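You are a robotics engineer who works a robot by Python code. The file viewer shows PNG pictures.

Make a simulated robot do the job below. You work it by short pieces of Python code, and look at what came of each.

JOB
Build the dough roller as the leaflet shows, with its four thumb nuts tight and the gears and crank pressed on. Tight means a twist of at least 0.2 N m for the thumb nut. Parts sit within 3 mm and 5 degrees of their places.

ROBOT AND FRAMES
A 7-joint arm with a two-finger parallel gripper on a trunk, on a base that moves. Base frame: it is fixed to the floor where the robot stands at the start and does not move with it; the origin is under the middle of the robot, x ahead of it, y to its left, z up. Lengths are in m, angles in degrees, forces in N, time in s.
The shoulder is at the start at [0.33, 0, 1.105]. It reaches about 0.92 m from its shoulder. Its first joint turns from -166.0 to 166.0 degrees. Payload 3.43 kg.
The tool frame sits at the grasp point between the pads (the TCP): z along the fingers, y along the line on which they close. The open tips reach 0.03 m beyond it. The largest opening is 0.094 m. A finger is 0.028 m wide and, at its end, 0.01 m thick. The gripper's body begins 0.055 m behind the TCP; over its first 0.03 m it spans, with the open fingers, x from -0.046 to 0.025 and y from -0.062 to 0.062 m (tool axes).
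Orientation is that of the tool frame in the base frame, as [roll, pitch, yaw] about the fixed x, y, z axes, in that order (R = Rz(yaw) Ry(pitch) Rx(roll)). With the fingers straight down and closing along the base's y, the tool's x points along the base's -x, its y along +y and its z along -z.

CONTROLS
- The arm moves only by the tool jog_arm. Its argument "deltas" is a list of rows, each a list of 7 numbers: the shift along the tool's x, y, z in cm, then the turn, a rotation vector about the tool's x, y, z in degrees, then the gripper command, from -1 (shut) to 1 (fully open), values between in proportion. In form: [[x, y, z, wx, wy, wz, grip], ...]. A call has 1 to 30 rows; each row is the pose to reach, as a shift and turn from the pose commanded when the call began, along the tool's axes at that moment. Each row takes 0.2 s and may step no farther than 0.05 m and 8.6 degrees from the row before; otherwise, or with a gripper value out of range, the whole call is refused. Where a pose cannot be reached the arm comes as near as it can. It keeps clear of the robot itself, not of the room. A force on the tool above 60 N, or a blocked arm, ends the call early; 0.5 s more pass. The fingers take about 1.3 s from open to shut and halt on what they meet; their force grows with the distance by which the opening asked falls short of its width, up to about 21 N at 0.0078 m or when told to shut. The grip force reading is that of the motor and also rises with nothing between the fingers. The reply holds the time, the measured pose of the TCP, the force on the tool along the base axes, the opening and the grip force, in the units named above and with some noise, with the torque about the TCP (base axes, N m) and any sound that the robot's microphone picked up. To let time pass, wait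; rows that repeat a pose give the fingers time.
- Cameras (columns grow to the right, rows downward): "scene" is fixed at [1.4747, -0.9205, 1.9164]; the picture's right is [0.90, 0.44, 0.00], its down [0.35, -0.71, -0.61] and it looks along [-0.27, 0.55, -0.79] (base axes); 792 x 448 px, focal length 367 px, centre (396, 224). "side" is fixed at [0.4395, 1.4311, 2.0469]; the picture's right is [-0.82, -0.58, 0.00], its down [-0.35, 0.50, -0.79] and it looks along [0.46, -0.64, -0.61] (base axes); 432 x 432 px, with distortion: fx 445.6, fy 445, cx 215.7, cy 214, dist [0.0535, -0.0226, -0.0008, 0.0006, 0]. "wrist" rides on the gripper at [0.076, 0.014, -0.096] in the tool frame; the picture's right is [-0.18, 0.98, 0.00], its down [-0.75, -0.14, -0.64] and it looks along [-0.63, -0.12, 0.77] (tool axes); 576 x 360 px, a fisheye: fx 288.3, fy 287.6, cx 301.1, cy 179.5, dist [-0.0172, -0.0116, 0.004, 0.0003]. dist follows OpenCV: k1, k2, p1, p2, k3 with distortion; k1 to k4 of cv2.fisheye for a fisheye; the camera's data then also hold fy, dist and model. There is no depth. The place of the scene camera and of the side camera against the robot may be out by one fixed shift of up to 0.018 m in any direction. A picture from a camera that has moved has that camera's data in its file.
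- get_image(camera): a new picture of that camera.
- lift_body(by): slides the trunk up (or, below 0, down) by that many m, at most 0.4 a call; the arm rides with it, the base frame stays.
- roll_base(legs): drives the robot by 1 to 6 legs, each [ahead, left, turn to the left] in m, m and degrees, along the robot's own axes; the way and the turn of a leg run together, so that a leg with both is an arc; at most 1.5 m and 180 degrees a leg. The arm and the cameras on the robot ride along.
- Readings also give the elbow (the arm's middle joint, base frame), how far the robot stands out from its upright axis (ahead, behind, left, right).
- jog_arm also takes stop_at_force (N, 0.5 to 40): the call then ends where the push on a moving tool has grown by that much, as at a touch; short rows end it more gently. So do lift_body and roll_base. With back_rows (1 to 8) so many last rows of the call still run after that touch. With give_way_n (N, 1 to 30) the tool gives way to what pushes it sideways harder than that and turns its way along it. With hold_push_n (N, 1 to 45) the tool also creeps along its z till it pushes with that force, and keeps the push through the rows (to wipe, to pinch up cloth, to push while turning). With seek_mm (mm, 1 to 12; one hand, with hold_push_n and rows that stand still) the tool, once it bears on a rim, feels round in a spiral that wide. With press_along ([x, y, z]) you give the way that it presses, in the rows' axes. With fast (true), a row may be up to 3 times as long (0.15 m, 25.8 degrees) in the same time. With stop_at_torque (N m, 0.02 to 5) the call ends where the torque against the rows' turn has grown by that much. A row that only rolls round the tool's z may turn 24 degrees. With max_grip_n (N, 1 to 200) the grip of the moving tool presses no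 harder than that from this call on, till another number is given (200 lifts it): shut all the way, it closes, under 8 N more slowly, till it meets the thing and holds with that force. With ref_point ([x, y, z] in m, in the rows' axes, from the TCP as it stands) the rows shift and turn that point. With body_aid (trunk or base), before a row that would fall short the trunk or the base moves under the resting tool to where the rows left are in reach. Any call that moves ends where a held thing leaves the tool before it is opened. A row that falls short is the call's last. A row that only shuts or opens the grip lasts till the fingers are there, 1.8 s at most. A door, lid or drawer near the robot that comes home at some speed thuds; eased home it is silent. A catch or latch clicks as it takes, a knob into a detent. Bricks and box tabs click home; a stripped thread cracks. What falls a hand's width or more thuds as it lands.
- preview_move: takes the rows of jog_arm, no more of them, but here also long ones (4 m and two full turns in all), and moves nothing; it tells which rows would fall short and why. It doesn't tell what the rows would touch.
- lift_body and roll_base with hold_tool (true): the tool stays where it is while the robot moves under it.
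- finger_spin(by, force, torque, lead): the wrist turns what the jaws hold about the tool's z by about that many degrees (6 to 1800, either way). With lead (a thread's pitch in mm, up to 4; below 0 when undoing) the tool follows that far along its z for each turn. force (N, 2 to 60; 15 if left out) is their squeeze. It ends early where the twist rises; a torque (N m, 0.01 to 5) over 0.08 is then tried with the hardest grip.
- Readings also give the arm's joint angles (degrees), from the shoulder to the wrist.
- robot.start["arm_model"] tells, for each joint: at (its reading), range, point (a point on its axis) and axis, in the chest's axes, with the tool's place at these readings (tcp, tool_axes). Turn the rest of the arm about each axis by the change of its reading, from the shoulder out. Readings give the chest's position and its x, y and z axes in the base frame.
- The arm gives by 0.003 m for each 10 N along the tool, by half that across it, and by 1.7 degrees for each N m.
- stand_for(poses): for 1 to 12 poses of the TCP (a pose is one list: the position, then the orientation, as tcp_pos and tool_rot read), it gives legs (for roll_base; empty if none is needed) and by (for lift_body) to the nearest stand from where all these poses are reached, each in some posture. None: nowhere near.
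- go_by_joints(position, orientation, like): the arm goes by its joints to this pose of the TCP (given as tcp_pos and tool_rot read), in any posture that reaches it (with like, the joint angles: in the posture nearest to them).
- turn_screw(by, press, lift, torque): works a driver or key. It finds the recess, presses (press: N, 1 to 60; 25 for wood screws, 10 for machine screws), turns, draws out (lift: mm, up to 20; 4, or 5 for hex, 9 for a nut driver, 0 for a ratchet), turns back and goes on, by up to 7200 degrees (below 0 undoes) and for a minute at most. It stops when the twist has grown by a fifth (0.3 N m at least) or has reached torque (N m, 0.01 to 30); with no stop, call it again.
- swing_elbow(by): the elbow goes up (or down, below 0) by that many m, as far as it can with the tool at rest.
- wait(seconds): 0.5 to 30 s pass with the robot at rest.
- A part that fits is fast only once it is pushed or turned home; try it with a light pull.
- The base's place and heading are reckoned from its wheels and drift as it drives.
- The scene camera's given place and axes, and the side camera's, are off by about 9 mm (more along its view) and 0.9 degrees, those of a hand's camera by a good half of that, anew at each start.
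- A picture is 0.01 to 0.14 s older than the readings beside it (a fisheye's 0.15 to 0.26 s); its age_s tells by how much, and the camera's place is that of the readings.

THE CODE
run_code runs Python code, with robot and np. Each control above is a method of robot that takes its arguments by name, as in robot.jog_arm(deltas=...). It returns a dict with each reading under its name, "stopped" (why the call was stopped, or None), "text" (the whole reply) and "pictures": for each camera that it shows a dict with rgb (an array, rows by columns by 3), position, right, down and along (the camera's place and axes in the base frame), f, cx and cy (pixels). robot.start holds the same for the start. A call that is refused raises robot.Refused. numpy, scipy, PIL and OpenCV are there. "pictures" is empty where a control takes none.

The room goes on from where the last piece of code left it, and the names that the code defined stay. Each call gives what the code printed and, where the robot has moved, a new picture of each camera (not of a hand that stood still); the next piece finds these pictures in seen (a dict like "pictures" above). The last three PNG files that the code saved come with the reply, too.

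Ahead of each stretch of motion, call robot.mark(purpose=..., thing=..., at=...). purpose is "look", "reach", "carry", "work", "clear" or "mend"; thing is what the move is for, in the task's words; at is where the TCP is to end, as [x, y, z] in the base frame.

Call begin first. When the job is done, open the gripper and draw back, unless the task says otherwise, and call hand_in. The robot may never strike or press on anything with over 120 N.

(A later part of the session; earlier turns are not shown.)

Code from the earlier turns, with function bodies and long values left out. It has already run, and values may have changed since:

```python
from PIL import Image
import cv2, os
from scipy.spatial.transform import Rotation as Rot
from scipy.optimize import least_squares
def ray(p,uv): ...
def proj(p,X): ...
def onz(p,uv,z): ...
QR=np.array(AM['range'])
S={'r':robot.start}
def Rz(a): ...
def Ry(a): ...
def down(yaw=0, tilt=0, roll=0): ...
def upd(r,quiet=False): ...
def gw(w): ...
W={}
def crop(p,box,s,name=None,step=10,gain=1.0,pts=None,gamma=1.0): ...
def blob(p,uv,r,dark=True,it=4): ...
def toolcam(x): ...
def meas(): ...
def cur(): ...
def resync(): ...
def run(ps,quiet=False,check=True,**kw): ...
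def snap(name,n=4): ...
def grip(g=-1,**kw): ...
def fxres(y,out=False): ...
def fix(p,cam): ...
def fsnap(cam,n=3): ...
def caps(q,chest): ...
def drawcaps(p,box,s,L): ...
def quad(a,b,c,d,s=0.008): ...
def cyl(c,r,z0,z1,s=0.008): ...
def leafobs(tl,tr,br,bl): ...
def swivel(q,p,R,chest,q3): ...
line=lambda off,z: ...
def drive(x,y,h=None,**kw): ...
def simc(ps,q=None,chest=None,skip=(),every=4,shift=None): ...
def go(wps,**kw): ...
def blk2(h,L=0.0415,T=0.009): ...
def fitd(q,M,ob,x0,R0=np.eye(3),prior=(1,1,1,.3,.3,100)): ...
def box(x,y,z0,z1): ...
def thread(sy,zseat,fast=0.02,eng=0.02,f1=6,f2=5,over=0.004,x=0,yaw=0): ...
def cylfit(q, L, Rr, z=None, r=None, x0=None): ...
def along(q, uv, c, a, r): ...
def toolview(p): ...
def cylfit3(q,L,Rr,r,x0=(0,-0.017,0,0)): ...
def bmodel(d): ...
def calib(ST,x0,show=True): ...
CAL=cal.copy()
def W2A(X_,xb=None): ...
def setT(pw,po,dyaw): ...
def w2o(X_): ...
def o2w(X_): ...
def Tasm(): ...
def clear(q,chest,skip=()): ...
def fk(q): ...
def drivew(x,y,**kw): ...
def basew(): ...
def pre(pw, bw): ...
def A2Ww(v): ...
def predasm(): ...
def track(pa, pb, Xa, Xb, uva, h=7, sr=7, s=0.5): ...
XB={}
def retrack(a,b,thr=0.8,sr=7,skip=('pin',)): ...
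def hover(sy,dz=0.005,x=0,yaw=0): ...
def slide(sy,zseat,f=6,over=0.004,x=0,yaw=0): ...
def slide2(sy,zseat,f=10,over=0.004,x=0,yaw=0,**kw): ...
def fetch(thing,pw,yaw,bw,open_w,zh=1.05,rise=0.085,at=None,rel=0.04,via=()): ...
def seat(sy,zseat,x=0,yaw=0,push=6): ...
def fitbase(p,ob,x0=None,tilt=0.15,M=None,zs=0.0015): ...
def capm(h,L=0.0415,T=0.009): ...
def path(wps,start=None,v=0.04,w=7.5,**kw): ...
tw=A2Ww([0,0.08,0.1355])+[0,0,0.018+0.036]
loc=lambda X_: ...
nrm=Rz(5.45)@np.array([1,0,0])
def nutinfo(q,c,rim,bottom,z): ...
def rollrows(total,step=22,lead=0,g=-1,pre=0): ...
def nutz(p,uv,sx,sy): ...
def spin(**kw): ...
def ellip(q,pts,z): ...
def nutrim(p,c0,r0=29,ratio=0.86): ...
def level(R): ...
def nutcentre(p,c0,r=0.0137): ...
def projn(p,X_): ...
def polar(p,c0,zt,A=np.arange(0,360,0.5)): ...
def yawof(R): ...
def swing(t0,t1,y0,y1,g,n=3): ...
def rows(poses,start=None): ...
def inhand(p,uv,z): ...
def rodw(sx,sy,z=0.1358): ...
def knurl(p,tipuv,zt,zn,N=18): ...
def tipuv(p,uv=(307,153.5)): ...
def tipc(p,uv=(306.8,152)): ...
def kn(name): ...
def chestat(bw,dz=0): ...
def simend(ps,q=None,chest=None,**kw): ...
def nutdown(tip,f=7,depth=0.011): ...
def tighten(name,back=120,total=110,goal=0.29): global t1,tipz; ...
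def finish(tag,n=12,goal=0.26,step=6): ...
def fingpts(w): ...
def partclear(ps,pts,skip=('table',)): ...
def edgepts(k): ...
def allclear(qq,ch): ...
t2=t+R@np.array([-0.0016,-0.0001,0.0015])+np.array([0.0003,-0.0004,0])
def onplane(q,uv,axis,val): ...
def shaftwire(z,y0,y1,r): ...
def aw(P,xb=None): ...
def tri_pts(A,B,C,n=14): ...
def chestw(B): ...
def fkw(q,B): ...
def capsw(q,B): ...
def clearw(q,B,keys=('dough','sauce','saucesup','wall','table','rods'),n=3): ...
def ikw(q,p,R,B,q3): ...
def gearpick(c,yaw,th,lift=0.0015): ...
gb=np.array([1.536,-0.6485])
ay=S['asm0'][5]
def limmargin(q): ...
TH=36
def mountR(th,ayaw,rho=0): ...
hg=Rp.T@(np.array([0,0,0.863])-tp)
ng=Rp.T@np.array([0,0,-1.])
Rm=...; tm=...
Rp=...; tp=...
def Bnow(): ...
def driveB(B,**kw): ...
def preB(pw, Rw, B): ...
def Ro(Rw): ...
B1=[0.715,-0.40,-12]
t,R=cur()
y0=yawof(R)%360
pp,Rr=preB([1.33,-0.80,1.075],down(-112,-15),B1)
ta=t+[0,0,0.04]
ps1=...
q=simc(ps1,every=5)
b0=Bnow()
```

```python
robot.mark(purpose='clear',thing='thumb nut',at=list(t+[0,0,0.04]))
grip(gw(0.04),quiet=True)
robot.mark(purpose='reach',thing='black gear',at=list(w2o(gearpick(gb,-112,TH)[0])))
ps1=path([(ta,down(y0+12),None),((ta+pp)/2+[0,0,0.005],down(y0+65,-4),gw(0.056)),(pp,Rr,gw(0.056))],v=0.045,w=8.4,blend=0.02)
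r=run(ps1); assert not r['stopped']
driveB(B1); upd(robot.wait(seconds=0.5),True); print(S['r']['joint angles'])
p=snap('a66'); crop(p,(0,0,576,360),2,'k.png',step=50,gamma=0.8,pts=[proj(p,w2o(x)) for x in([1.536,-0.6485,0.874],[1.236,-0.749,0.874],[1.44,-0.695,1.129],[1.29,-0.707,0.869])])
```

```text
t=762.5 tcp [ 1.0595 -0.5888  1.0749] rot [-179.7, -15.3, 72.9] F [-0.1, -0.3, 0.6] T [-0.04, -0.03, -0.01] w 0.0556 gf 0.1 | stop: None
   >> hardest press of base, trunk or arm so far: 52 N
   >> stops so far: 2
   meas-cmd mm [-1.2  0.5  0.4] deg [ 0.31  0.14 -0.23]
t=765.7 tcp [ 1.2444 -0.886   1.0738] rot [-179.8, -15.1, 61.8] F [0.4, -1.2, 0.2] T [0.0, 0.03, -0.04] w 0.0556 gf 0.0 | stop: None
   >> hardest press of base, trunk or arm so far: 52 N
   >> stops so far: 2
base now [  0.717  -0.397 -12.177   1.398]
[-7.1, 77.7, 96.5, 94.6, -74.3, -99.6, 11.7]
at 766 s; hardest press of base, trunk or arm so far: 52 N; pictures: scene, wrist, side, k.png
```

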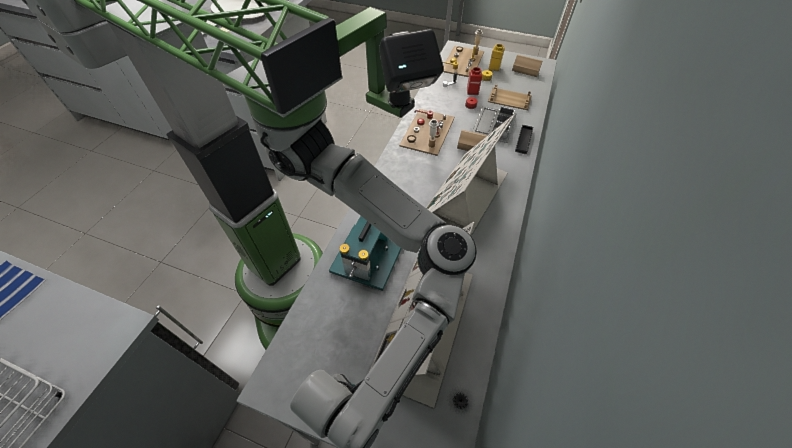

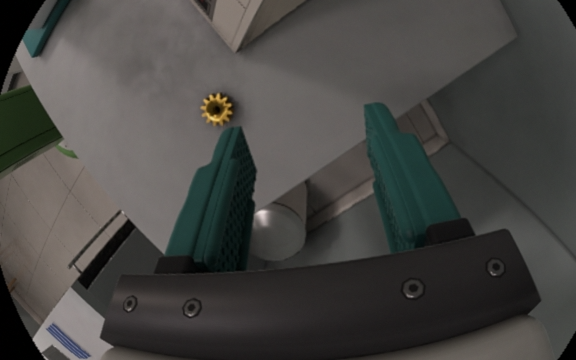

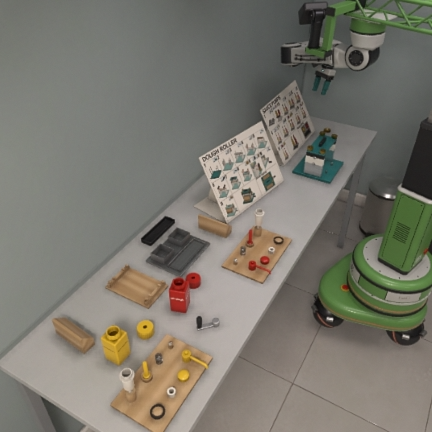

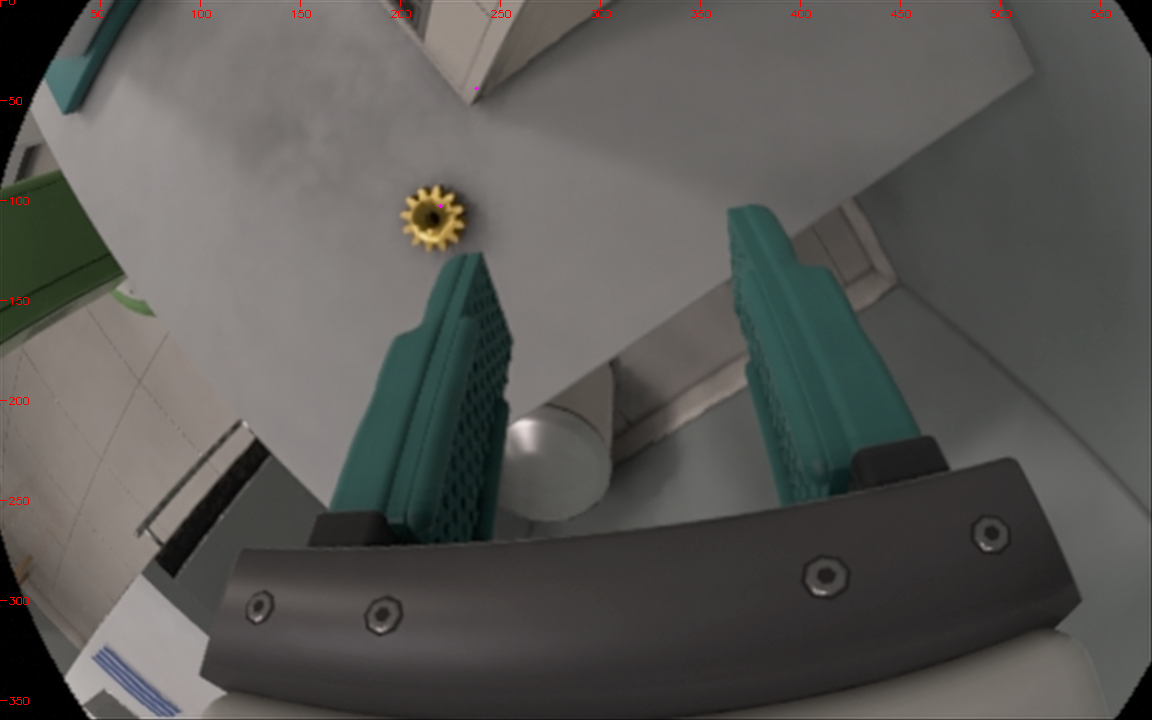

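```python
p=W['a66']; crop(p,(194,87,240,133),14,'l.png',gamma=0.7,step=5)
g=np.reshape(onz(p,[(216.6,109.3)],0.874),3); E=onz(p,[(516,37),(430,97),(306,178),(260,205)],0.863); d=E[0]-E[-1]; ang=np.degrees(np.arctan2(d[1],d[0])); print(g,E,ang)
setT([1.236,-0.749,0.874],g,ang-5.45); print(S['T'],Bnow(),o2w(E[0]),'wall gap',1.545-nrm[:2]@o2w(E[0])[:2],o2w(onz(p,[(235.5,51.5)],0.866)))
tp,Rp=gearpick(gb,-112,TH); print(tp)
wp=[(w2o([1.45,-0.79,1.03]),Ro(down(-112,-28)),None),(w2o(tp+[-0.008,-0.06,0.085]),Ro(Rp),None),(w2o(tp+[-0.003,-0.005,0.06]),Ro(Rp),None)]
ps=path(wp,v=0.035,blend=0.03); q=simc(ps,every=1,skip=('table',)); print(robot.preview_move(deltas=rows(ps))['text'][:200])
B=Bnow()
for z in (0.06,0):
  for q3 in (95,110,125):
    qq,e=ikw(q,tp+[0,0,z],Rp,B,q3); print(z,np.round(qq),fkw(qq,B)[2][3].round(3),clearw(qq,B,keys=('sauce','saucesup','wall')))
```

```text
[ 1.1543 -0.8277  0.874 ] [[ 1.5116 -0.9674  0.863 ]
 [ 1.3549 -0.9657  0.863 ]
 [ 1.1769 -0.9592  0.863 ]
 [ 1.1059 -0.9532  0.863 ]] -2.0123177953067923
(array([ 1.236, -0.749,  0.874]), array([ 1.1543, -0.8277,  0.874 ]), np.float64(-7.4623177953067925)) [  0.7133  -0.4098 -10.3377   1.3978] [ 1.6084 -0.8411  0.863 ] wall gap 0.023737719052023376 [ 1.2888 -0.7065  0.866 ]
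[ 1.5336 -0.6543  0.897 ]
0 [ 1.262 -0.887  1.068] [ -6.  79.  98.  91. -75. -99.  14.] e0.000 [ 1.34 -0.63  1.32] (0.081, 'cam', 'sauce')
1 [ 1.295 -0.89   1.056] [ -5.  80. 101.  84. -74. -98.  19.] e0.000 [ 1.34 -0.64  1.33] (0.066, 'cam', 'sauce')
2 [ 1.327 -0.893  1.043] [ -3.  80. 103.  77. -73. -97.  25.] e0.000 [ 1.33 -0.65  1.33] (0.061, 'cam', 'sauce')
3 [ 1.359 -0.892  1.03 ] [ -1.  80. 105.  70. -72. -97.  30.] e0.000 [ 1.33 -0.66  1.33] (0.063, 'cam', 'sauce')
4 [ 1.386 -0.877  1.016] [ -1.  80. 107.  66. -70. -96.  33.] e0.000 [ 1.33 -0.66  1.32] (0.061, 'cam', 'sauce')
5 [ 1.411 -0.858  1.002] [ -2.  79. 109.  63. -69. -95.  36.] e0.000 [ 1.33 -0.66  1.32] (0.056, 'body', 'sauce')
6 [ 1.435 -0.837  0.987] [ -3.  78. 110.  59. -67. -93.  39.] e0.000 [ 1.33 -0.65  1.31] (0.051, 'wrist', 'wall')
7 [ 1.45  -0.811  0.973] [ -6.  77. 112.  60. -65. -92.  40.] e0.000 [ 1.33 -0.63  1.3 ] (0.039, 'wrist', 'wall')
8 [ 1.456 -0.788  0.962] [ -9.  77. 113.  62. -64. -91.  40.] e0.000 [ 1.34 -0.62  1.3 ] (0.034, 'wrist', 'wall')
9 [ 1.458 -0.777  0.957] [-10.  76. 113.  63. -63. -90.  40.] e0.000 [ 1.34 -0.61  1.3 ] (0.032, 'wrist', 'wall')
worst (0.032, 'wrist', 'wall')
every row is in reach
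0.06 [ -15.   66.   95.   66.  -43. -101.   46.] [ 1.378 -0.476  1.242] [(0.031, 'wrist', 'wall'), (0.033, 'fore', 'sauce'), (0.036, 'wrist', 'sauce')]
0.06 [-11.  75. 110.  64. -59. -92.  40.] [ 1.395 -0.494  1.287] [(0.029, 'wrist', 'wall'), (0.035, 'fore', 'wall'), (0.035, 'wrist', 'sauce')]
0.06 [ -6.  82. 125.  62. -75. -83.  37.] [ 1.401 -0.521  1.327] [(0.028, 'wrist', 'wall'), (0.034, 'fore', 'wall'), (0.035, 'wrist', 'sauce')]
0 [-11.  61.  95.  56. -40. -94.  48.] [ 1.363 -0.498  1.215] [(-0.007, 'fore', 'sauce'), (0.032, 'wrist', 'wall'), (0.038, 'fore', 'wall')]
0 [ -8.  68. 110.  54. -56. -87.  43.] [ 1.378 -0.515  1.249] [(0.016, 'fore', 'sauce'), (0.03, 'wrist', 'wall'), (0.036, 'fore', 'wall')]
0 [ -3.  75. 125.  52. -72. -79.  39.] [ 1.386 -0.538  1.279] [(0.027, 'fore', 'sauce'), (0.029, 'wrist', 'wall'), (0.035, 'fore', 'wall')]
at 766 s; hardest press of base, trunk or arm so far: 52 N; pictures: scene, wrist, side, l.png
```

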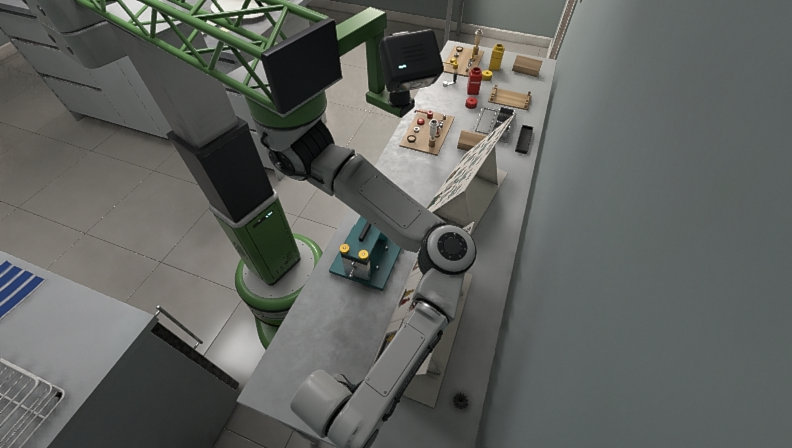

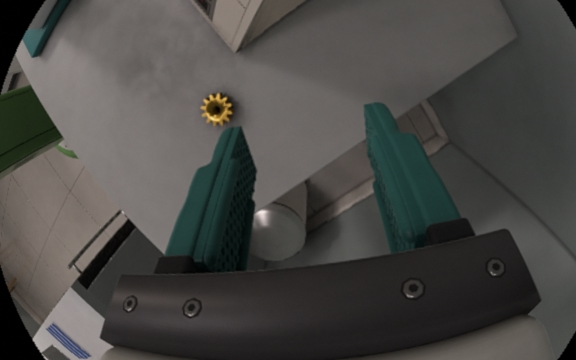

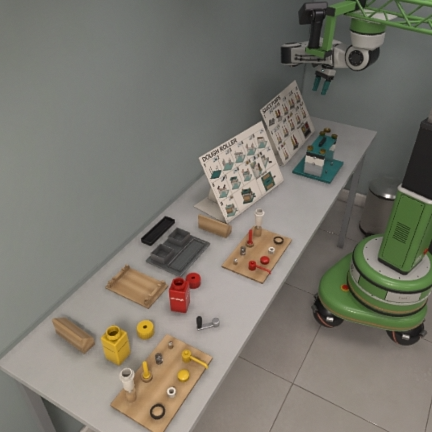

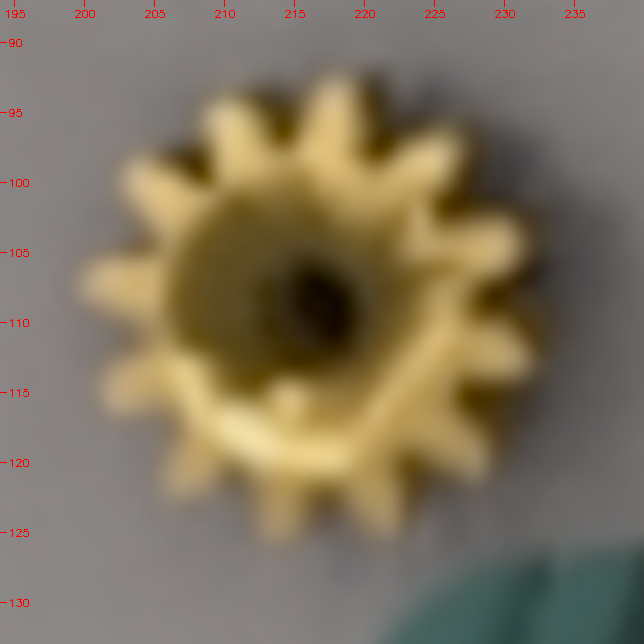

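```python
r=run(ps+[ps[-1]]); assert not r['stopped']
q=np.array(r['joint angles']); print(q,r['elbow'],clearw(q,Bnow(),keys=('sauce','saucesup','wall')))
p=snap('a67'); crop(p,(0,0,576,360),2,'k.png',step=50,gamma=0.7,pts=[proj(p,w2o(x)) for x in([1.536,-0.6485,0.874],[1.44,-0.695,1.129])])
```

```text
t=768.5 tcp [ 1.458  -0.7744  0.9568] rot [179.9, -36.2, 60.7] F [-0.4, 0.2, -0.1] T [0.01, 0.01, -0.01] w 0.0556 gf 0.1 | stop: None
   >> hardest press of base, trunk or arm so far: 52 N
   >> stops so far: 2
   meas-cmd mm [0.2 2.6 0.8] deg [ 0.11 -0.09  0.12]
[-11.1  74.9 110.7  63.1 -60.2 -91.8  40.4] [1.3405, -0.6002, 1.2888] [(0.027, 'wrist', 'wall'), (0.033, 'fore', 'wall'), (0.036, 'wrist', 'sauce')]
at 769 s; hardest press of base, trunk or arm so far: 52 N; pictures: scene, wrist, side, k.png
```

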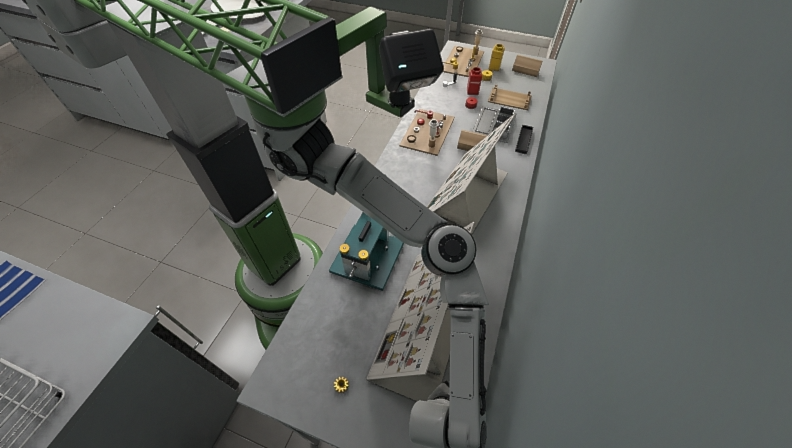

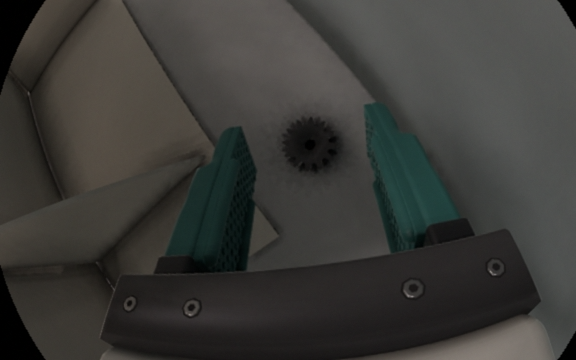

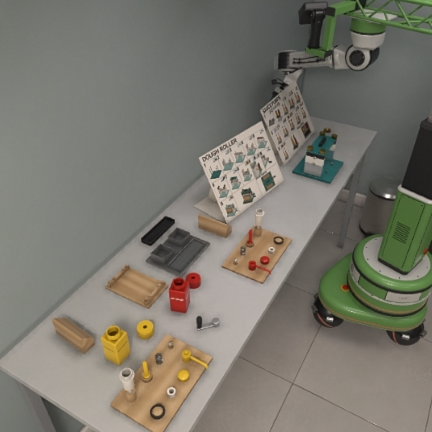

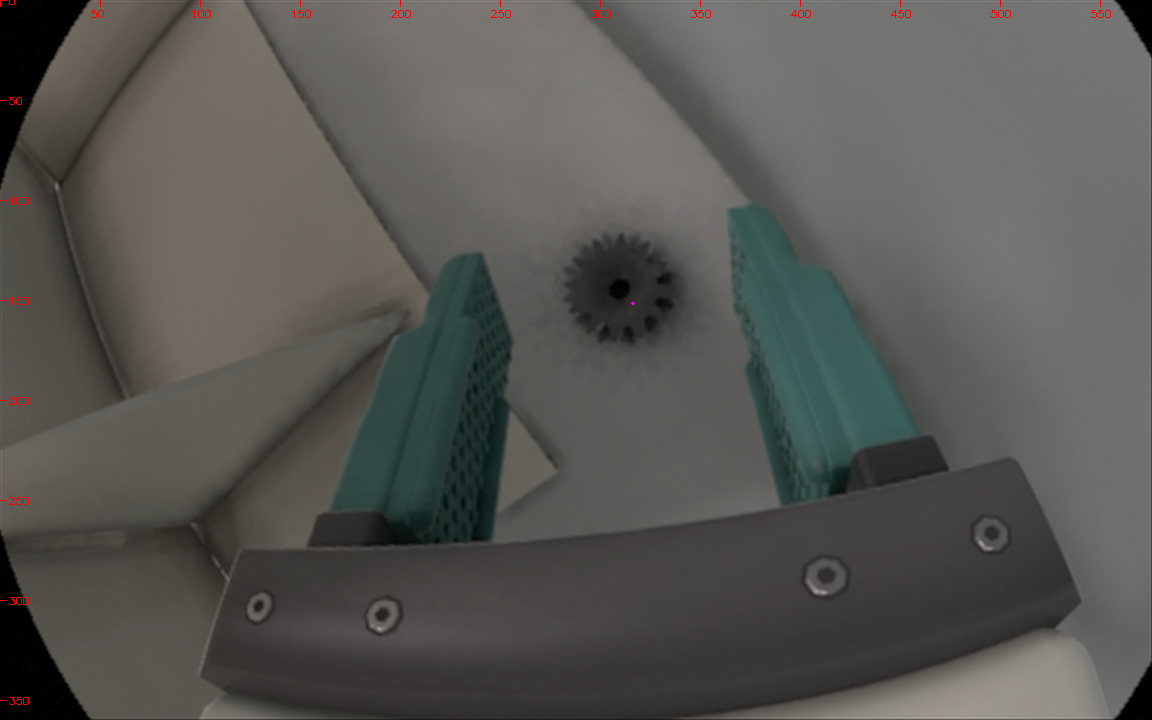

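```python
p=snap('a67',n=8)
g=p['rgb'].astype(float).mean(2); x0,y0,x1,y1=274,109,346,181
im=crop(p,(x0,y0,x1,y1),12,step=0).astype(float); im=np.clip((im-10)*3.2,0,255).astype(np.uint8); Image.fromarray(im).save('l.png')
cb=blob(p,(309.8,144.3),6); print(cb)
c=np.reshape(onz(p,[cb],0.874),3); print(c,o2w(c))
def polar2(p,C,rs,A):
    AA,RR=np.meshgrid(np.radians(A),rs); X_=np.c_[C[0]+(RR*np.cos(AA)).ravel(),C[1]+(RR*np.sin(AA)).ravel(),np.full(AA.size,C[2])]
    uv=np.array(proj(p,X_),np.float32); return cv2.remap(p['rgb'],uv[:,0].reshape(AA.shape),uv[:,1].reshape(AA.shape),cv2.INTER_CUBIC)
im=polar2(p,c,np.arange(0,0.025,0.0001),np.arange(0,360,0.25)); Image.fromarray(np.clip((im.astype(float)-10)*3.2,0,255).astype(np.uint8)).save('m.png')
```

```text
[309.4446 144.2858]
[ 1.4643 -0.7602  0.874 ] [ 1.5346 -0.6419  0.874 ]
at 769 s; hardest press of base, trunk or arm so far: 52 N; pictures: l.png, m.png
```

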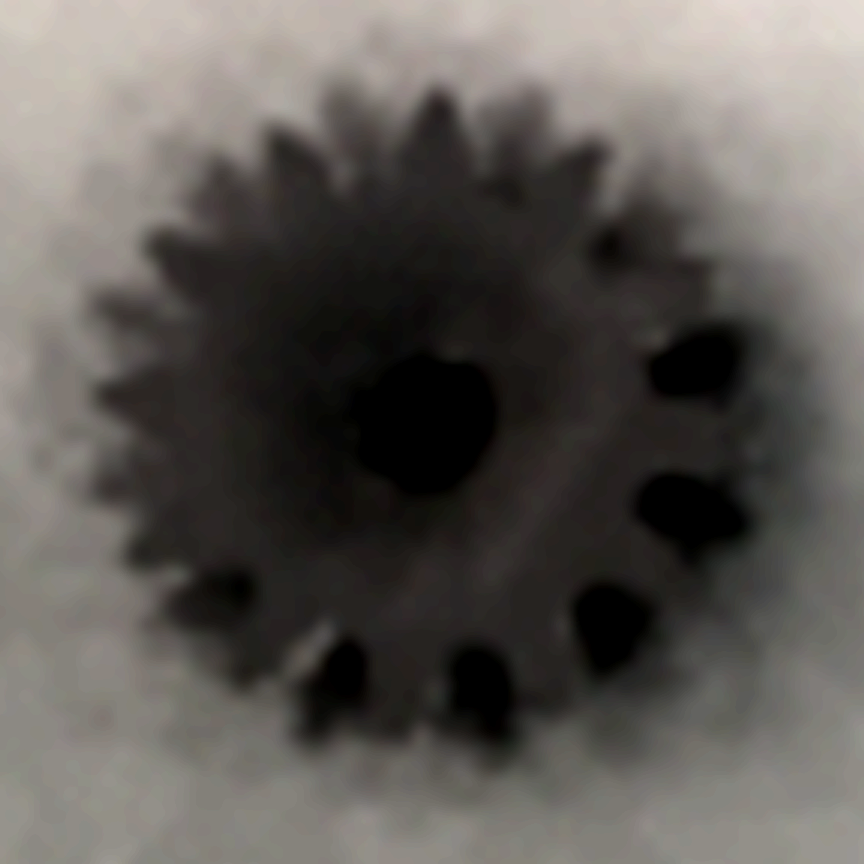

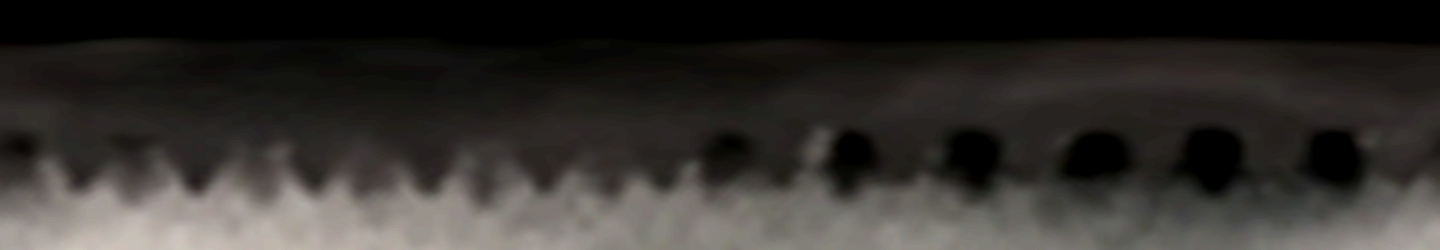

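```python
def gearpick2(c,yaw,th=TH,lift=0.001,off=0.00155,ztab=0.863):
    R=down(yaw,-th); lean=np.array([np.cos(np.radians(yaw)),np.sin(np.radians(yaw)),0])
    return np.r_[c[:2],ztab+lift]+off*lean-R@np.array([-0.014,0,0.03]),R
tg,Rg=gearpick2(c,-116.5); print(tg)
r=upd(robot.swing_elbow(by=0.045),True); q=np.array(r['joint angles']); print(q)
qq,e=ikw(q,o2w(tg),Rz(-S['T'][2])@Rg,Bnow(),q[2]-6); print(np.round(qq),clearw(qq,Bnow(),keys=('sauce','saucesup','wall')))
r=go([(tg+[0,0,0.02],Rg,gw(0.05))],v=0.014,quiet=True)
r=go([(tg,Rg,None)],v=0.004,stop_at_force=4); q=np.array(r['joint angles']); print(q,clearw(q,Bnow(),keys=('sauce','saucesup','wall')))
p=snap('a68'); crop(p,(220,90,400,240),6,'l.png',gamma=0.5,pts=[proj(p,c)])
```

```text
[ 1.4608 -0.7673  0.8965]
[ -4.4  84.2 129.9  61.5 -79.5 -79.7  36.5]
[ -4.  74. 124.  51. -72. -80.  38.] [(0.024, 'wrist', 'wall'), (0.028, 'fore', 'sauce'), (0.03, 'fore', 'wall')]
t=772.7 tcp [ 1.4612 -0.7654  0.8967] rot [-179.6, -35.9, 63.3] F [-0.4, -0.1, -0.7] T [0.01, 0.0, -0.02] w 0.0496 gf 0.1 | stop: None
   >> hardest press of base, trunk or arm so far: 52 N
   >> stops so far: 2
   meas-cmd mm [0.8 1.7 0.1] deg [0.17 0.27 0.08]
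[ -3.7  74.5 125.6  50.3 -73.5 -79.1  39.2] [(0.018, 'wrist', 'wall'), (0.024, 'fore', 'wall'), (0.033, 'fore', 'sauce')]
at 773 s; hardest press of base, trunk or arm so far: 52 N; pictures: scene, wrist, side, l.png
```

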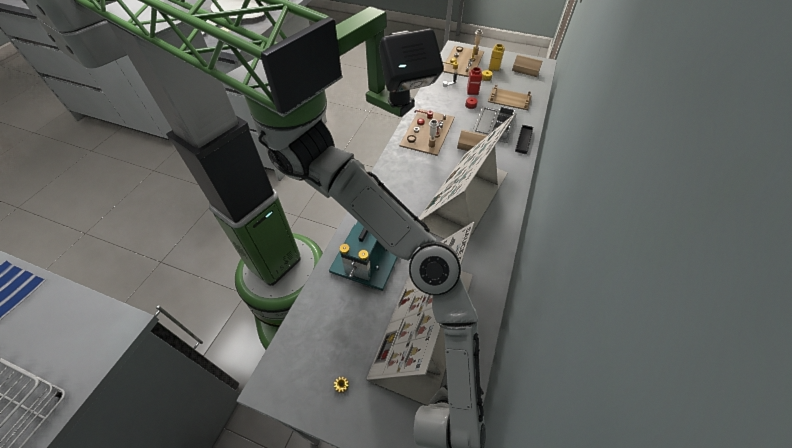

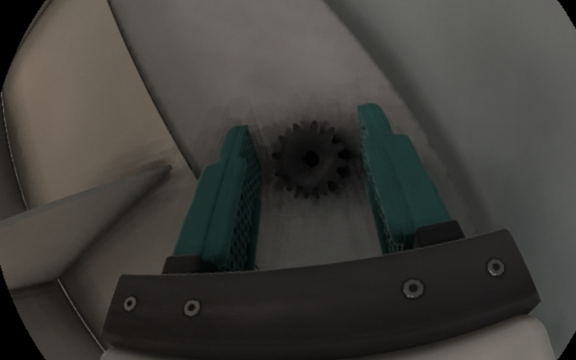

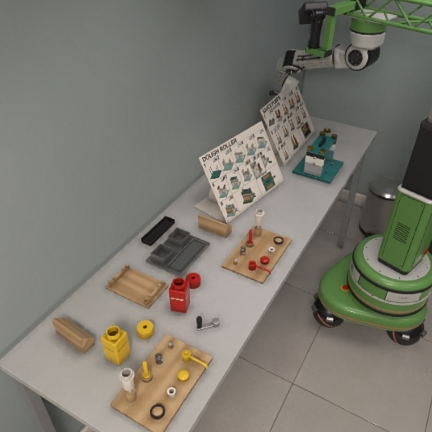

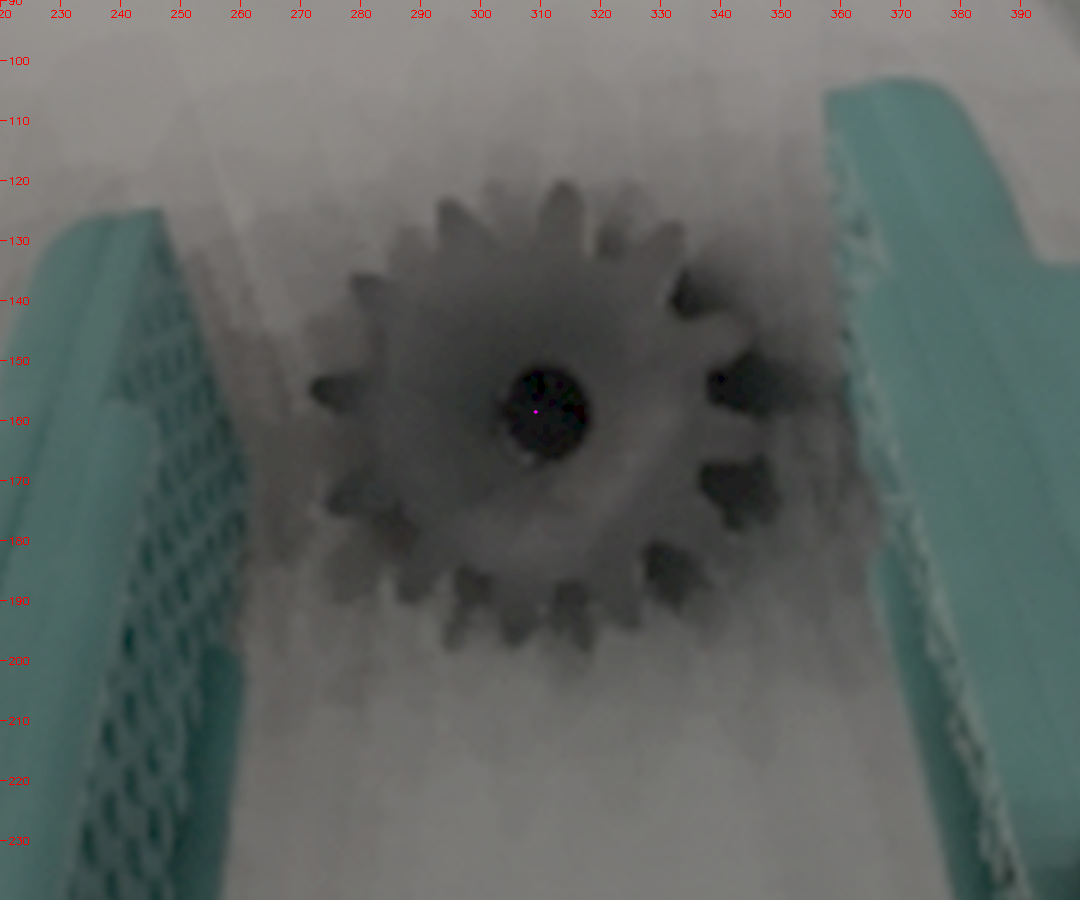

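```python
t,R=cur()
r=go([(t+[0.0005,-0.0006,-0.003],R,None)],v=0.001,stop_at_force=2.5); print('corner z',(meas()[0]+meas()[1]@[-0.014,0,0.03])[2])
if r['stopped']: go([(cur()[0]+[0,0,0.0005],None,None)],quiet=True)
grip(-1)
p=snap('g1h',n=8); crop(p,(220,90,400,240),6,'l.png',gamma=0.5)
```

```text
t=774.2 tcp [ 1.4613 -0.7657  0.8932] rot [-179.8, -36.1, 63.3] F [0.5, 0.3, 0.0] T [0.02, 0.04, 0.0] w 0.0496 gf 0.0 | stop: None
   >> hardest press of base, trunk or arm so far: 52 N
   >> stops so far: 2
   meas-cmd mm [-0.1  1.8  0.4] deg [ 0.19  0.13 -0.08]
corner z 0.8614308172584545
t=775.4 tcp [ 1.461  -0.7662  0.8931] rot [-179.9, -36.3, 63.5] F [-0.5, 0.2, -0.2] T [-0.02, 0.03, 0.01] w 0.0362 gf 21.0 | stop: None
   >> mean force: [0.11, 0.04, -0.15]
   >> hardest press of base, trunk or arm so far: 52 N
   >> stops so far: 2
   meas-cmd mm [-0.5  1.4  0.2] deg [ 0.28 -0.01  0.03]
at 775 s; hardest press of base, trunk or arm so far: 52 N; pictures: scene, wrist, side, l.png
```

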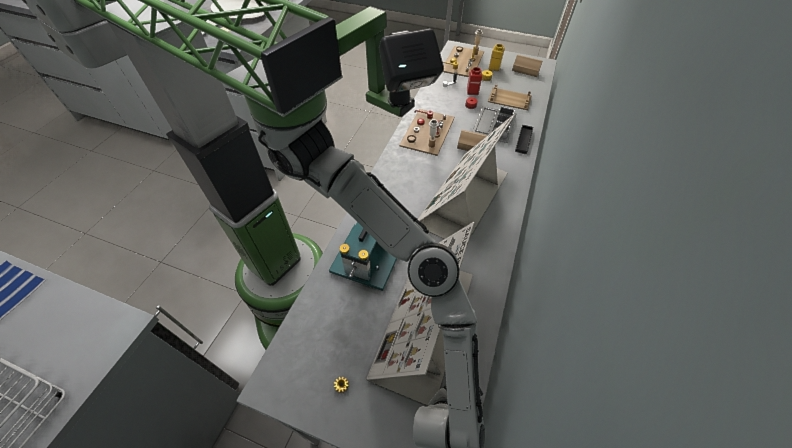

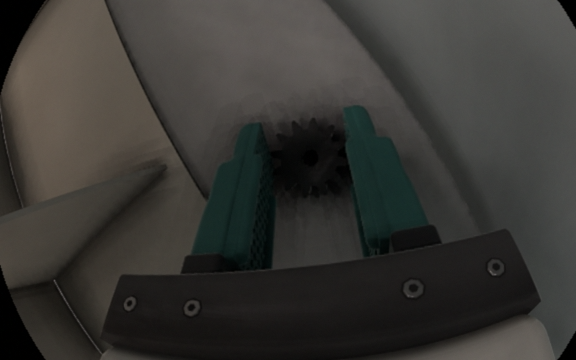

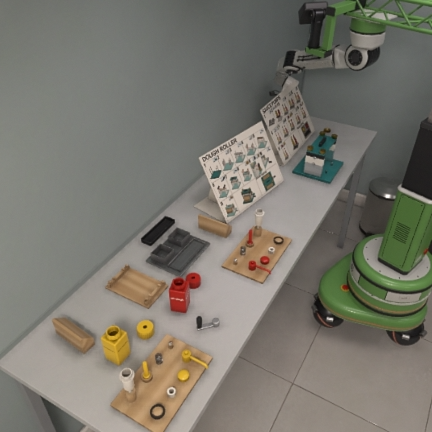

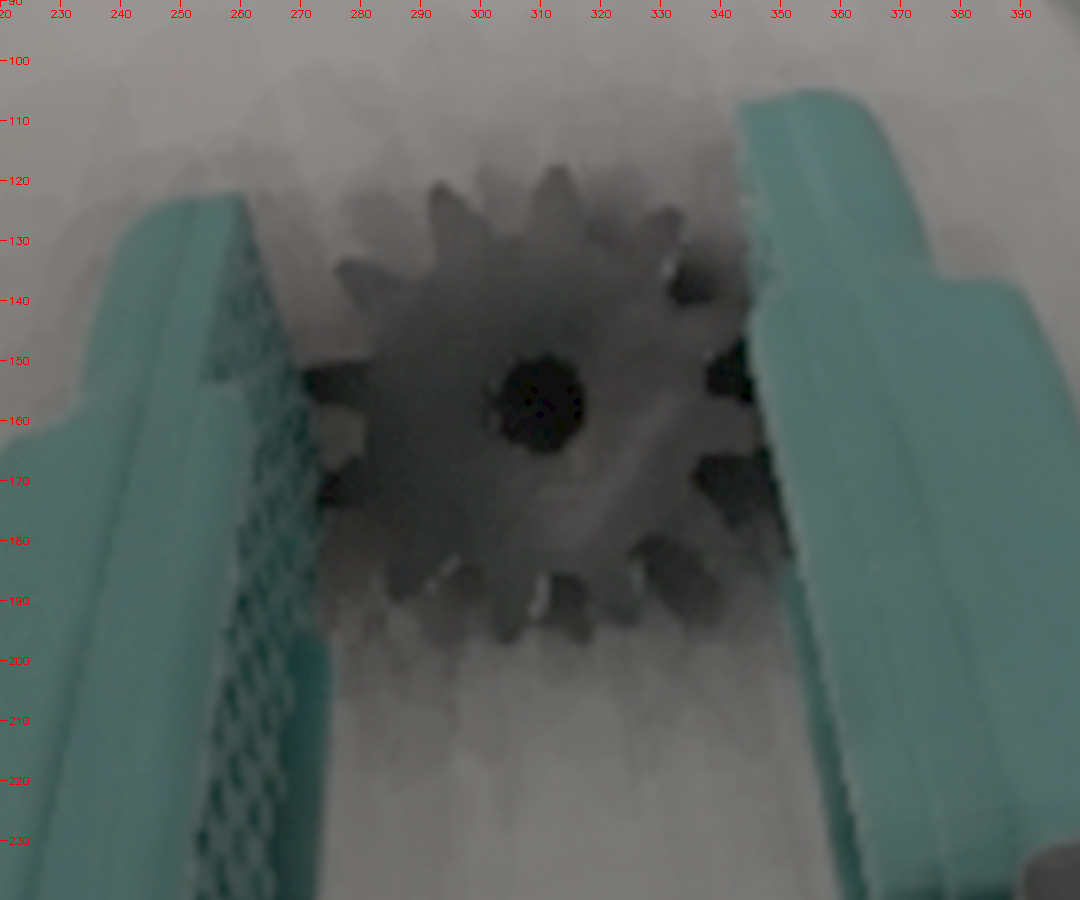

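```python
def toolq(p):
    q=dict(p); tcam=toolcam(CAL)
    for k in('position','right','down','along'): q[k]=tcam[k]
    return q
def fitgear(p,tips,ng,r=0.0194):
    q=toolq(p); e1=np.cross([0,1,0],ng); e1/=np.linalg.norm(e1); e2=np.cross(ng,e1)
    def f(y):
        out=[]
        for uv in tips:
            d=ray(q,uv); s=((y-q['position'])@ng)/(d@ng); out.append((np.linalg.norm(q['position']+s*d-y)-r)*1000)
        return out
    s=least_squares(f,[-0.01,0,0.024],x_scale=0.001); return s.x,np.round(s.fun,2)
Rm_=meas()[1]; ng=Rm_.T@np.array([0,0,-1.]); print(ng)
tips=[(312.7,117.6),(293,120.6),(276.2,134.5),(270.3,153),(273,173.5),(286,189),(304.6,197.3),(324.5,194.3),(333,124.8)]
y,e=fitgear(W['g1h'],tips,ng); print(y,e,proj(toolq(W['g1h']),y),'top z',(meas()[0]+Rm_@y)[2], 'corner ahead of top face',(np.array([-0.014,0,0.03])-y)@ng)
def lean(az,tilt,roll): return down(az,-tilt)@Rz(-roll)     # hand's top leans toward azimuth az; roll 0: camera on the upper side, 180: under side (by way of the robot's side)
print(np.abs(lean(-85,54,180)-down(95,54)).max())
def ikstep(q,p,R,B,it=4):
    q=np.array(q,float)
    for i in range(it):
        t,Rt,pts,axs=fkw(q,B); e=np.r_[p-t,0.3*Rot.from_matrix(R@Rt.T).as_rotvec()]
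        J=np.array([np.r_[np.cross(axs[k],t-pts[k]),0.3*axs[k]] for k in range(7)]).T
        Jp=J.T@np.linalg.inv(J@J.T+1e-5*np.eye(6)); mid=QR.mean(1);half=(QR[:,1]-QR[:,0])/2
        q=np.clip(q+np.degrees(np.clip(Jp@e+(np.eye(7)-Jp@J)@(-((q-mid)/half)**9*0.02),-.2,.2)),QR[:,0],QR[:,1])
    return q,np.linalg.norm(p-fkw(q,B)[0])
def simw(ps,q=None,B=None,every=3,**kw):
    q=np.array(S['r']['joint angles']) if q is None else q; B=Bnow() if B is None else B; worst=(9,)
    for i,(p,R,g) in enumerate(ps):
        q,e=ikstep(q,o2w(p),Rz(-S['T'][2])@R,B); c=clearw(q,B,n=1,**kw)[0]; worst=min(worst,c)
        if i%every==0 or i==len(ps)-1 or e>0.002: print(i,o2w(p).round(3),np.round(q),'e%.3f'%e,c)
    print('worst',worst); return q
t,R=cur(); tw=o2w(t); az0=yawof(R)-S['T'][2]; B2=[0.36,-0.40,-16,1.398]
wpA=[(t+[0,0,0.03],None,None),(w2o(tw+[-0.008,-0.03,0.07]),None,None),(w2o([1.49,-0.76,1.0]),Ro(lean(az0,36,15)),None),(w2o([1.40,-0.80,1.03]),Ro(lean(-100,38,95)),None)]
psA=path(wpA,v=0.035,w=8.3,blend=0.02); q=simw(psA); print(robot.preview_move(deltas=rows(psA))['text'][:200])
t2,R2=fkw(q,B2)[:2]; print(t2)
Rm=Ro(mountR(TH,ay)); tm=w2o(A2Ww([0,-0.14,0.0935]))-Rm@y
psB=path([(w2o((t2+o2w(tm))/2+[0,0,0.01]),Ro(lean(-92,48,145)),None),(tm,Rm,None)],start=(w2o(t2),Ro(R2),-1),v=0.035,w=8.3,blend=0.02); q=simw(psB,q=q,B=B2)
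```

```text
[-0.5914  0.002   0.8064]
Traceback (most recent call last):
  File "code175", line 15, in <module>
    y,e=fitgear(W['g1h'],tips,ng); print(y,e,proj(toolq(W['g1h']),y),'top z',(meas()[0]+Rm_@y)[2], 'corner ahead of top face',(np.array([-0.014,0,0.03])-y)@ng)
        ~~~~~~~^^^^^^^^^^^^^^^^^^
  File "code175", line 6, in fitgear
    q=toolq(p); e1=np.cross([0,1,0],ng); e1/=np.linalg.norm(e1); e2=np.cross(ng,e1)
  File "code175", line 2, in toolq
    q=dict(p); tcam=toolcam(CAL)
                    ~~~~~~~^^^^^
  File "code15", line 5, in toolcam
    q={k:P['wrist'][k] for k in('f','fy','cx','cy','dist','model')}
         ~^^^^^^^^^
IndexError: only integers, slices (`:`), ellipsis (`...`), numpy.newaxis (`None`) and integer or boolean arrays are valid indices
at 775 s; hardest press of base, trunk or arm so far: 52 N; pictures: none, as the robot has not moved
```

```python
P=robot.start['pictures']
import types,dis
for nme,f in list(globals().items()):
    if isinstance(f,types.FunctionType) and f.__globals__ is globals():
        def gl(co): 
            s={i.argval for i in dis.get_instructions(co) if i.opname=='LOAD_GLOBAL'}
            for k in co.co_consts:
                if isinstance(k,types.CodeType): s|=gl(k)
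            return s
        s=[x for x in gl(f.__code__) if x in globals() and not callable(globals()[x]) and not isinstance(globals()[x],types.ModuleType) and x not in('S','W','robot')]
        if s: print(nme,s,end='; ')
```

```text
down ['RD']; ik ['QR']; camN ['el', 'az']; toolpose ['TN', 'RN']; corr ['TN', 'RN']; toolcam ['TN', 'P', 'RN']; fres ['FO']; setcam ['TN', 'CAL', 'RN']; bres ['OB']; fitbase ['BM']; bpts ['BM']; fxres ['FP', 'sd0', 'KN', 'sc0']; fix ['scC', 'sdC']; clear ['KD', 'KB']; swivel ['QR']; partclear ['KD']; toolview ['CAL', 'RD']; calib ['OB']; _fk ['AX', 'AP', 'Q0', 'AM']; retrack ['XB', 'BM', 'OB']; loc ['RD', 'Rh', 'xx']; kn ['tipz']; tighten ['tipz', 't1']; finish ['t1']; edgepts ['OBS']; allclear ['KD', 'KB']; clearw ['KD', 'KB']; ikw ['QR']; limmargin ['QR']; toolq ['CAL'];
at 775 s; hardest press of base, trunk or arm so far: 52 N; pictures: none, as the robot has not moved
```

```python
y,e=fitgear(W['g1h'],tips,ng); print(y,e,proj(toolq(W['g1h']),y),'top z',(meas()[0]+Rm_@y)[2], 'corner ahead of top face',(np.array([-0.014,0,0.03])-y)@ng)
S['gear']=(y,ng)
def lean(az,tilt,roll): return down(az,-tilt)@Rz(-roll)     # hand's top leans toward azimuth az; roll 0: camera on the upper side, 180: under side (by way of the robot's side)
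print(np.abs(lean(-85,54,180)-down(95,54)).max(), lean(-90,45,90)[:,0])
def ikstep(q,p,R,B,it=4):
    q=np.array(q,float)
    for i in range(it):
        t,Rt,pts,axs=fkw(q,B); e=np.r_[p-t,0.3*Rot.from_matrix(R@Rt.T).as_rotvec()]
        J=np.array([np.r_[np.cross(axs[k],t-pts[k]),0.3*axs[k]] for k in range(7)]).T
        Jp=J.T@np.linalg.inv(J@J.T+1e-5*np.eye(6)); mid=QR.mean(1);half=(QR[:,1]-QR[:,0])/2
        q=np.clip(q+np.degrees(np.clip(Jp@e+(np.eye(7)-Jp@J)@(-((q-mid)/half)**9*0.02),-.2,.2)),QR[:,0],QR[:,1])
    return q,np.linalg.norm(p-fkw(q,B)[0])
def simw(ps,q=None,B=None,every=3,**kw):
    q=np.array(S['r']['joint angles']) if q is None else q; B=Bnow() if B is None else B; worst=(9,)
    for i,(p,R,g) in enumerate(ps):
        q,e=ikstep(q,o2w(p),Rz(-S['T'][2])@R,B); c=clearw(q,B,n=1,**kw)[0]; worst=min(worst,c)
        if i%every==0 or i==len(ps)-1 or e>0.002: print(i,o2w(p).round(3),np.round(q),'e%.3f'%e,c)
    print('worst',worst); return q
t,R=cur(); tw=o2w(t); az0=yawof(R)-S['T'][2]; B2=[0.36,-0.40,-16,1.398]
wpA=[(t+[0,0,0.03],None,None),(w2o(tw+[-0.008,-0.03,0.07]),None,None),(w2o([1.49,-0.76,1.0]),Ro(lean(az0,36,15)),None),(w2o([1.40,-0.80,1.03]),Ro(lean(-100,38,95)),None)]
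psA=path(wpA,v=0.035,w=8.3,blend=0.02); q=simw(psA); print(robot.preview_move(deltas=rows(psA))['text'][:200])
t2,R2=fkw(q,B2)[:2]; print(t2)
Rm=Ro(mountR(TH,ay)); tm=w2o(A2Ww([0,-0.14,0.0935]))-Rm@y
psB=path([(w2o((t2+o2w(tm))/2+[0,0,0.01]),Ro(lean(-92,48,145)),None),(tm,Rm,None)],start=(w2o(t2),Ro(R2),-1),v=0.035,w=8.3,blend=0.02); q=simw(psB,q=q,B=B2)
```

```text
[-0.007   0.      0.0241] [-0.13  0.11  0.21 -0.22  0.06 -0.18  0.2  -0.03 -0.02] [309.2396 157.1975] top z 0.8700774267316702 corner ahead of top face 0.008846442986004854
4.85722573273506e-16 [-1.  0.  0.]
0 [ 1.533 -0.65   0.912] [ -4.  76. 125.  54. -73. -81.  37.] e0.000 (0.023, 'wrist', 'wall')
3 [ 1.511 -0.712  0.978] [ -0.  81. 120.  59. -76. -89.  28.] e0.000 (0.05, 'wrist', 'wall')
6 [ 1.48  -0.764  1.003] [  6.  82. 117.  57. -78. -94.   7.] e0.000 (0.04, 'cam', 'sauce')
9 [ 1.459 -0.774  1.01 ] [  7.  82. 115.  58. -78. -97. -16.] e0.000 (0.055, 'cam', 'sauce')
12 [ 1.437 -0.784  1.018] [   8.   82.  114.   60.  -79. -100.  -39.] e0.000 (0.09, 'body', 'sauce')
15 [ 1.415 -0.793  1.025] [   9.   81.  113.   61.  -81. -102.  -63.] e0.000 (0.093, 'body', 'sauce')
18 [ 1.4  -0.8   1.03] [  10.   82.  112.   62.  -82. -103.  -79.] e0.000 (0.101, 'body', 'sauce')
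worst (0.023, 'wrist', 'wall')
every row is in reach
[ 1.005  -0.8561  1.0292]
0 [ 1.009 -0.844  1.028] [   9.   82.  113.   63.  -82. -104.  -84.] e0.000 (0.127, 'upper', 'bracket')
3 [ 1.033 -0.778  1.023] [   1.   82.  116.   68.  -83. -105. -107.] e0.000 (0.127, 'upper', 'bracket')
6 [ 1.057 -0.712  1.017] [  -6.   82.  120.   71.  -83. -106. -128.] e0.000 (0.123, 'upper', 'bracket')
9 [ 1.088 -0.625  1.002] [ -15.   83.  124.   73.  -81. -105. -147.] e0.000 (0.105, 'upper', 'bracket')
12 [ 1.119 -0.537  0.984] [ -23.   82.  128.   70.  -77. -103. -160.] e0.000 (0.085, 'upper', 'bracket')
13 [ 1.123 -0.526  0.982] [ -25.   82.  128.   70.  -77. -102. -162.] e0.000 (0.082, 'upper', 'bracket')
worst (0.082, 'upper', 'bracket')
at 775 s; hardest press of base, trunk or arm so far: 52 N; pictures: scene, wrist, side
```

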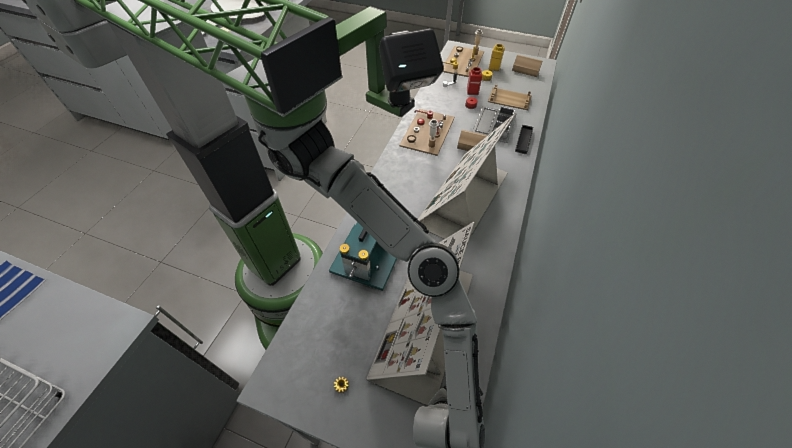

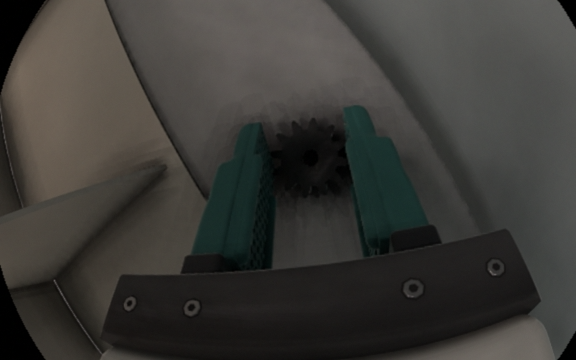

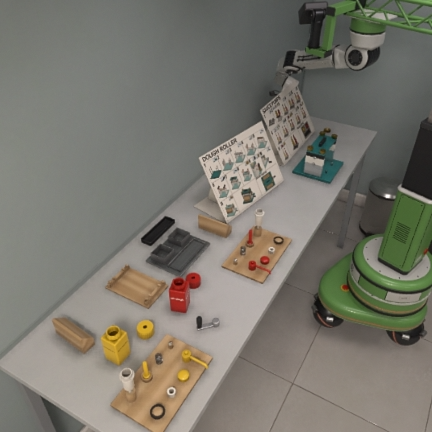

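```python
t,R=cur(); B2=[0.335,-0.40,-18,1.398]
robot.mark(purpose='carry',thing='black gear',at=list(w2o(A2Ww([0,-0.102,0.0935]))-Rm@y))
wpA=[(t+[0,0,0.03],None,None),(w2o(tw+[-0.008,-0.03,0.07]),None,None),(w2o([1.49,-0.755,1.0]),Ro(lean(az0,36,12)),None),(w2o([1.45,-0.775,1.03]),Ro(lean(-103,38,60)),None)]
psA=path(wpA,v=0.035,w=8.3,blend=0.02); q=simw(psA,every=20)
r=run(psA); assert not r['stopped']
driveB(B2)
t2,R2=cur(); print(o2w(t2),S['r']['joint angles'],S['r']['gripper_width'])
Rm=Ro(mountR(TH,ay)); tm=w2o(A2Ww([0,-0.155,0.125]))-Rm@y
psB=path([((t2+tm)/2+[0,0,0.005],Ro(lean(-95,46,125)),None),(tm,Rm,None)],v=0.035,w=8.3,blend=0.02); q=simw(psB); print(robot.preview_move(deltas=rows(psB))['text'][:200])
```

```text
0 [ 1.533 -0.65   0.912] [ -4.  76. 125.  54. -73. -81.  37.] e0.000 (0.023, 'wrist', 'wall')
13 [ 1.45  -0.775  1.03 ] [   7.   83.  114.   60.  -80. -100.  -36.] e0.000 (0.081, 'cam', 'sauce')
worst (0.023, 'wrist', 'wall')
t=778.9 tcp [ 1.3632 -0.8801  1.0307] rot [145.8, -18.0, 135.1] F [-0.8, 0.4, 0.5] T [0.02, -0.02, -0.02] w 0.0362 gf 20.9 | stop: None
   >> hardest press of base, trunk or arm so far: 52 N
   >> stops so far: 2
   meas-cmd mm [-0.2  1.   1. ] deg [ 0.14 -0.02  0.01]
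t=781.2 tcp [ 0.9185 -0.9089  1.0311] rot [145.8, -17.7, 127.2] F [-0.2, -0.5, -0.5] T [-0.03, -0.01, 0.0] w 0.0362 gf 21.1 | stop: None
   >> hardest press of base, trunk or arm so far: 52 N
   >> stops so far: 2
base now [  0.324  -0.398 -18.238   1.4  ]
[ 1.0131 -0.8601  1.0313] [6.1, 83.5, 114.7, 60.1, -80.5, -99.9, -35.7] 0.0362
0 [ 1.016 -0.851  1.031] [   6.   83.  115.   59.  -80. -100.  -39.] e0.000 (0.127, 'upper', 'bracket')
3 [ 1.033 -0.802  1.03 ] [   0.   84.  117.   63.  -80. -102.  -62.] e0.000 (0.126, 'upper', 'bracket')
6 [ 1.05  -0.753  1.029] [  -5.   84.  119.   66.  -80. -103.  -84.] e0.000 (0.124, 'upper', 'bracket')
9 [ 1.067 -0.705  1.027] [ -11.   84.  120.   67.  -81. -104. -104.] e0.000 (0.114, 'upper', 'bracket')
12 [ 1.088 -0.645  1.022] [ -17.   84.  122.   68.  -79. -104. -124.] e0.000 (0.1, 'upper', 'bracket')
15 [ 1.11  -0.584  1.017] [ -22.   84.  125.   66.  -77. -104. -143.] e0.000 (0.086, 'upper', 'bracket')
18 [ 1.125 -0.541  1.013] [ -26.   84.  125.   63.  -76. -104. -155.] e0.000 (0.077, 'upper', 'bracket')
worst (0.077, 'upper', 'bracket')
every row is in reach
at 781 s; hardest press of base, trunk or arm so far: 52 N; pictures: scene, wrist, side
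```

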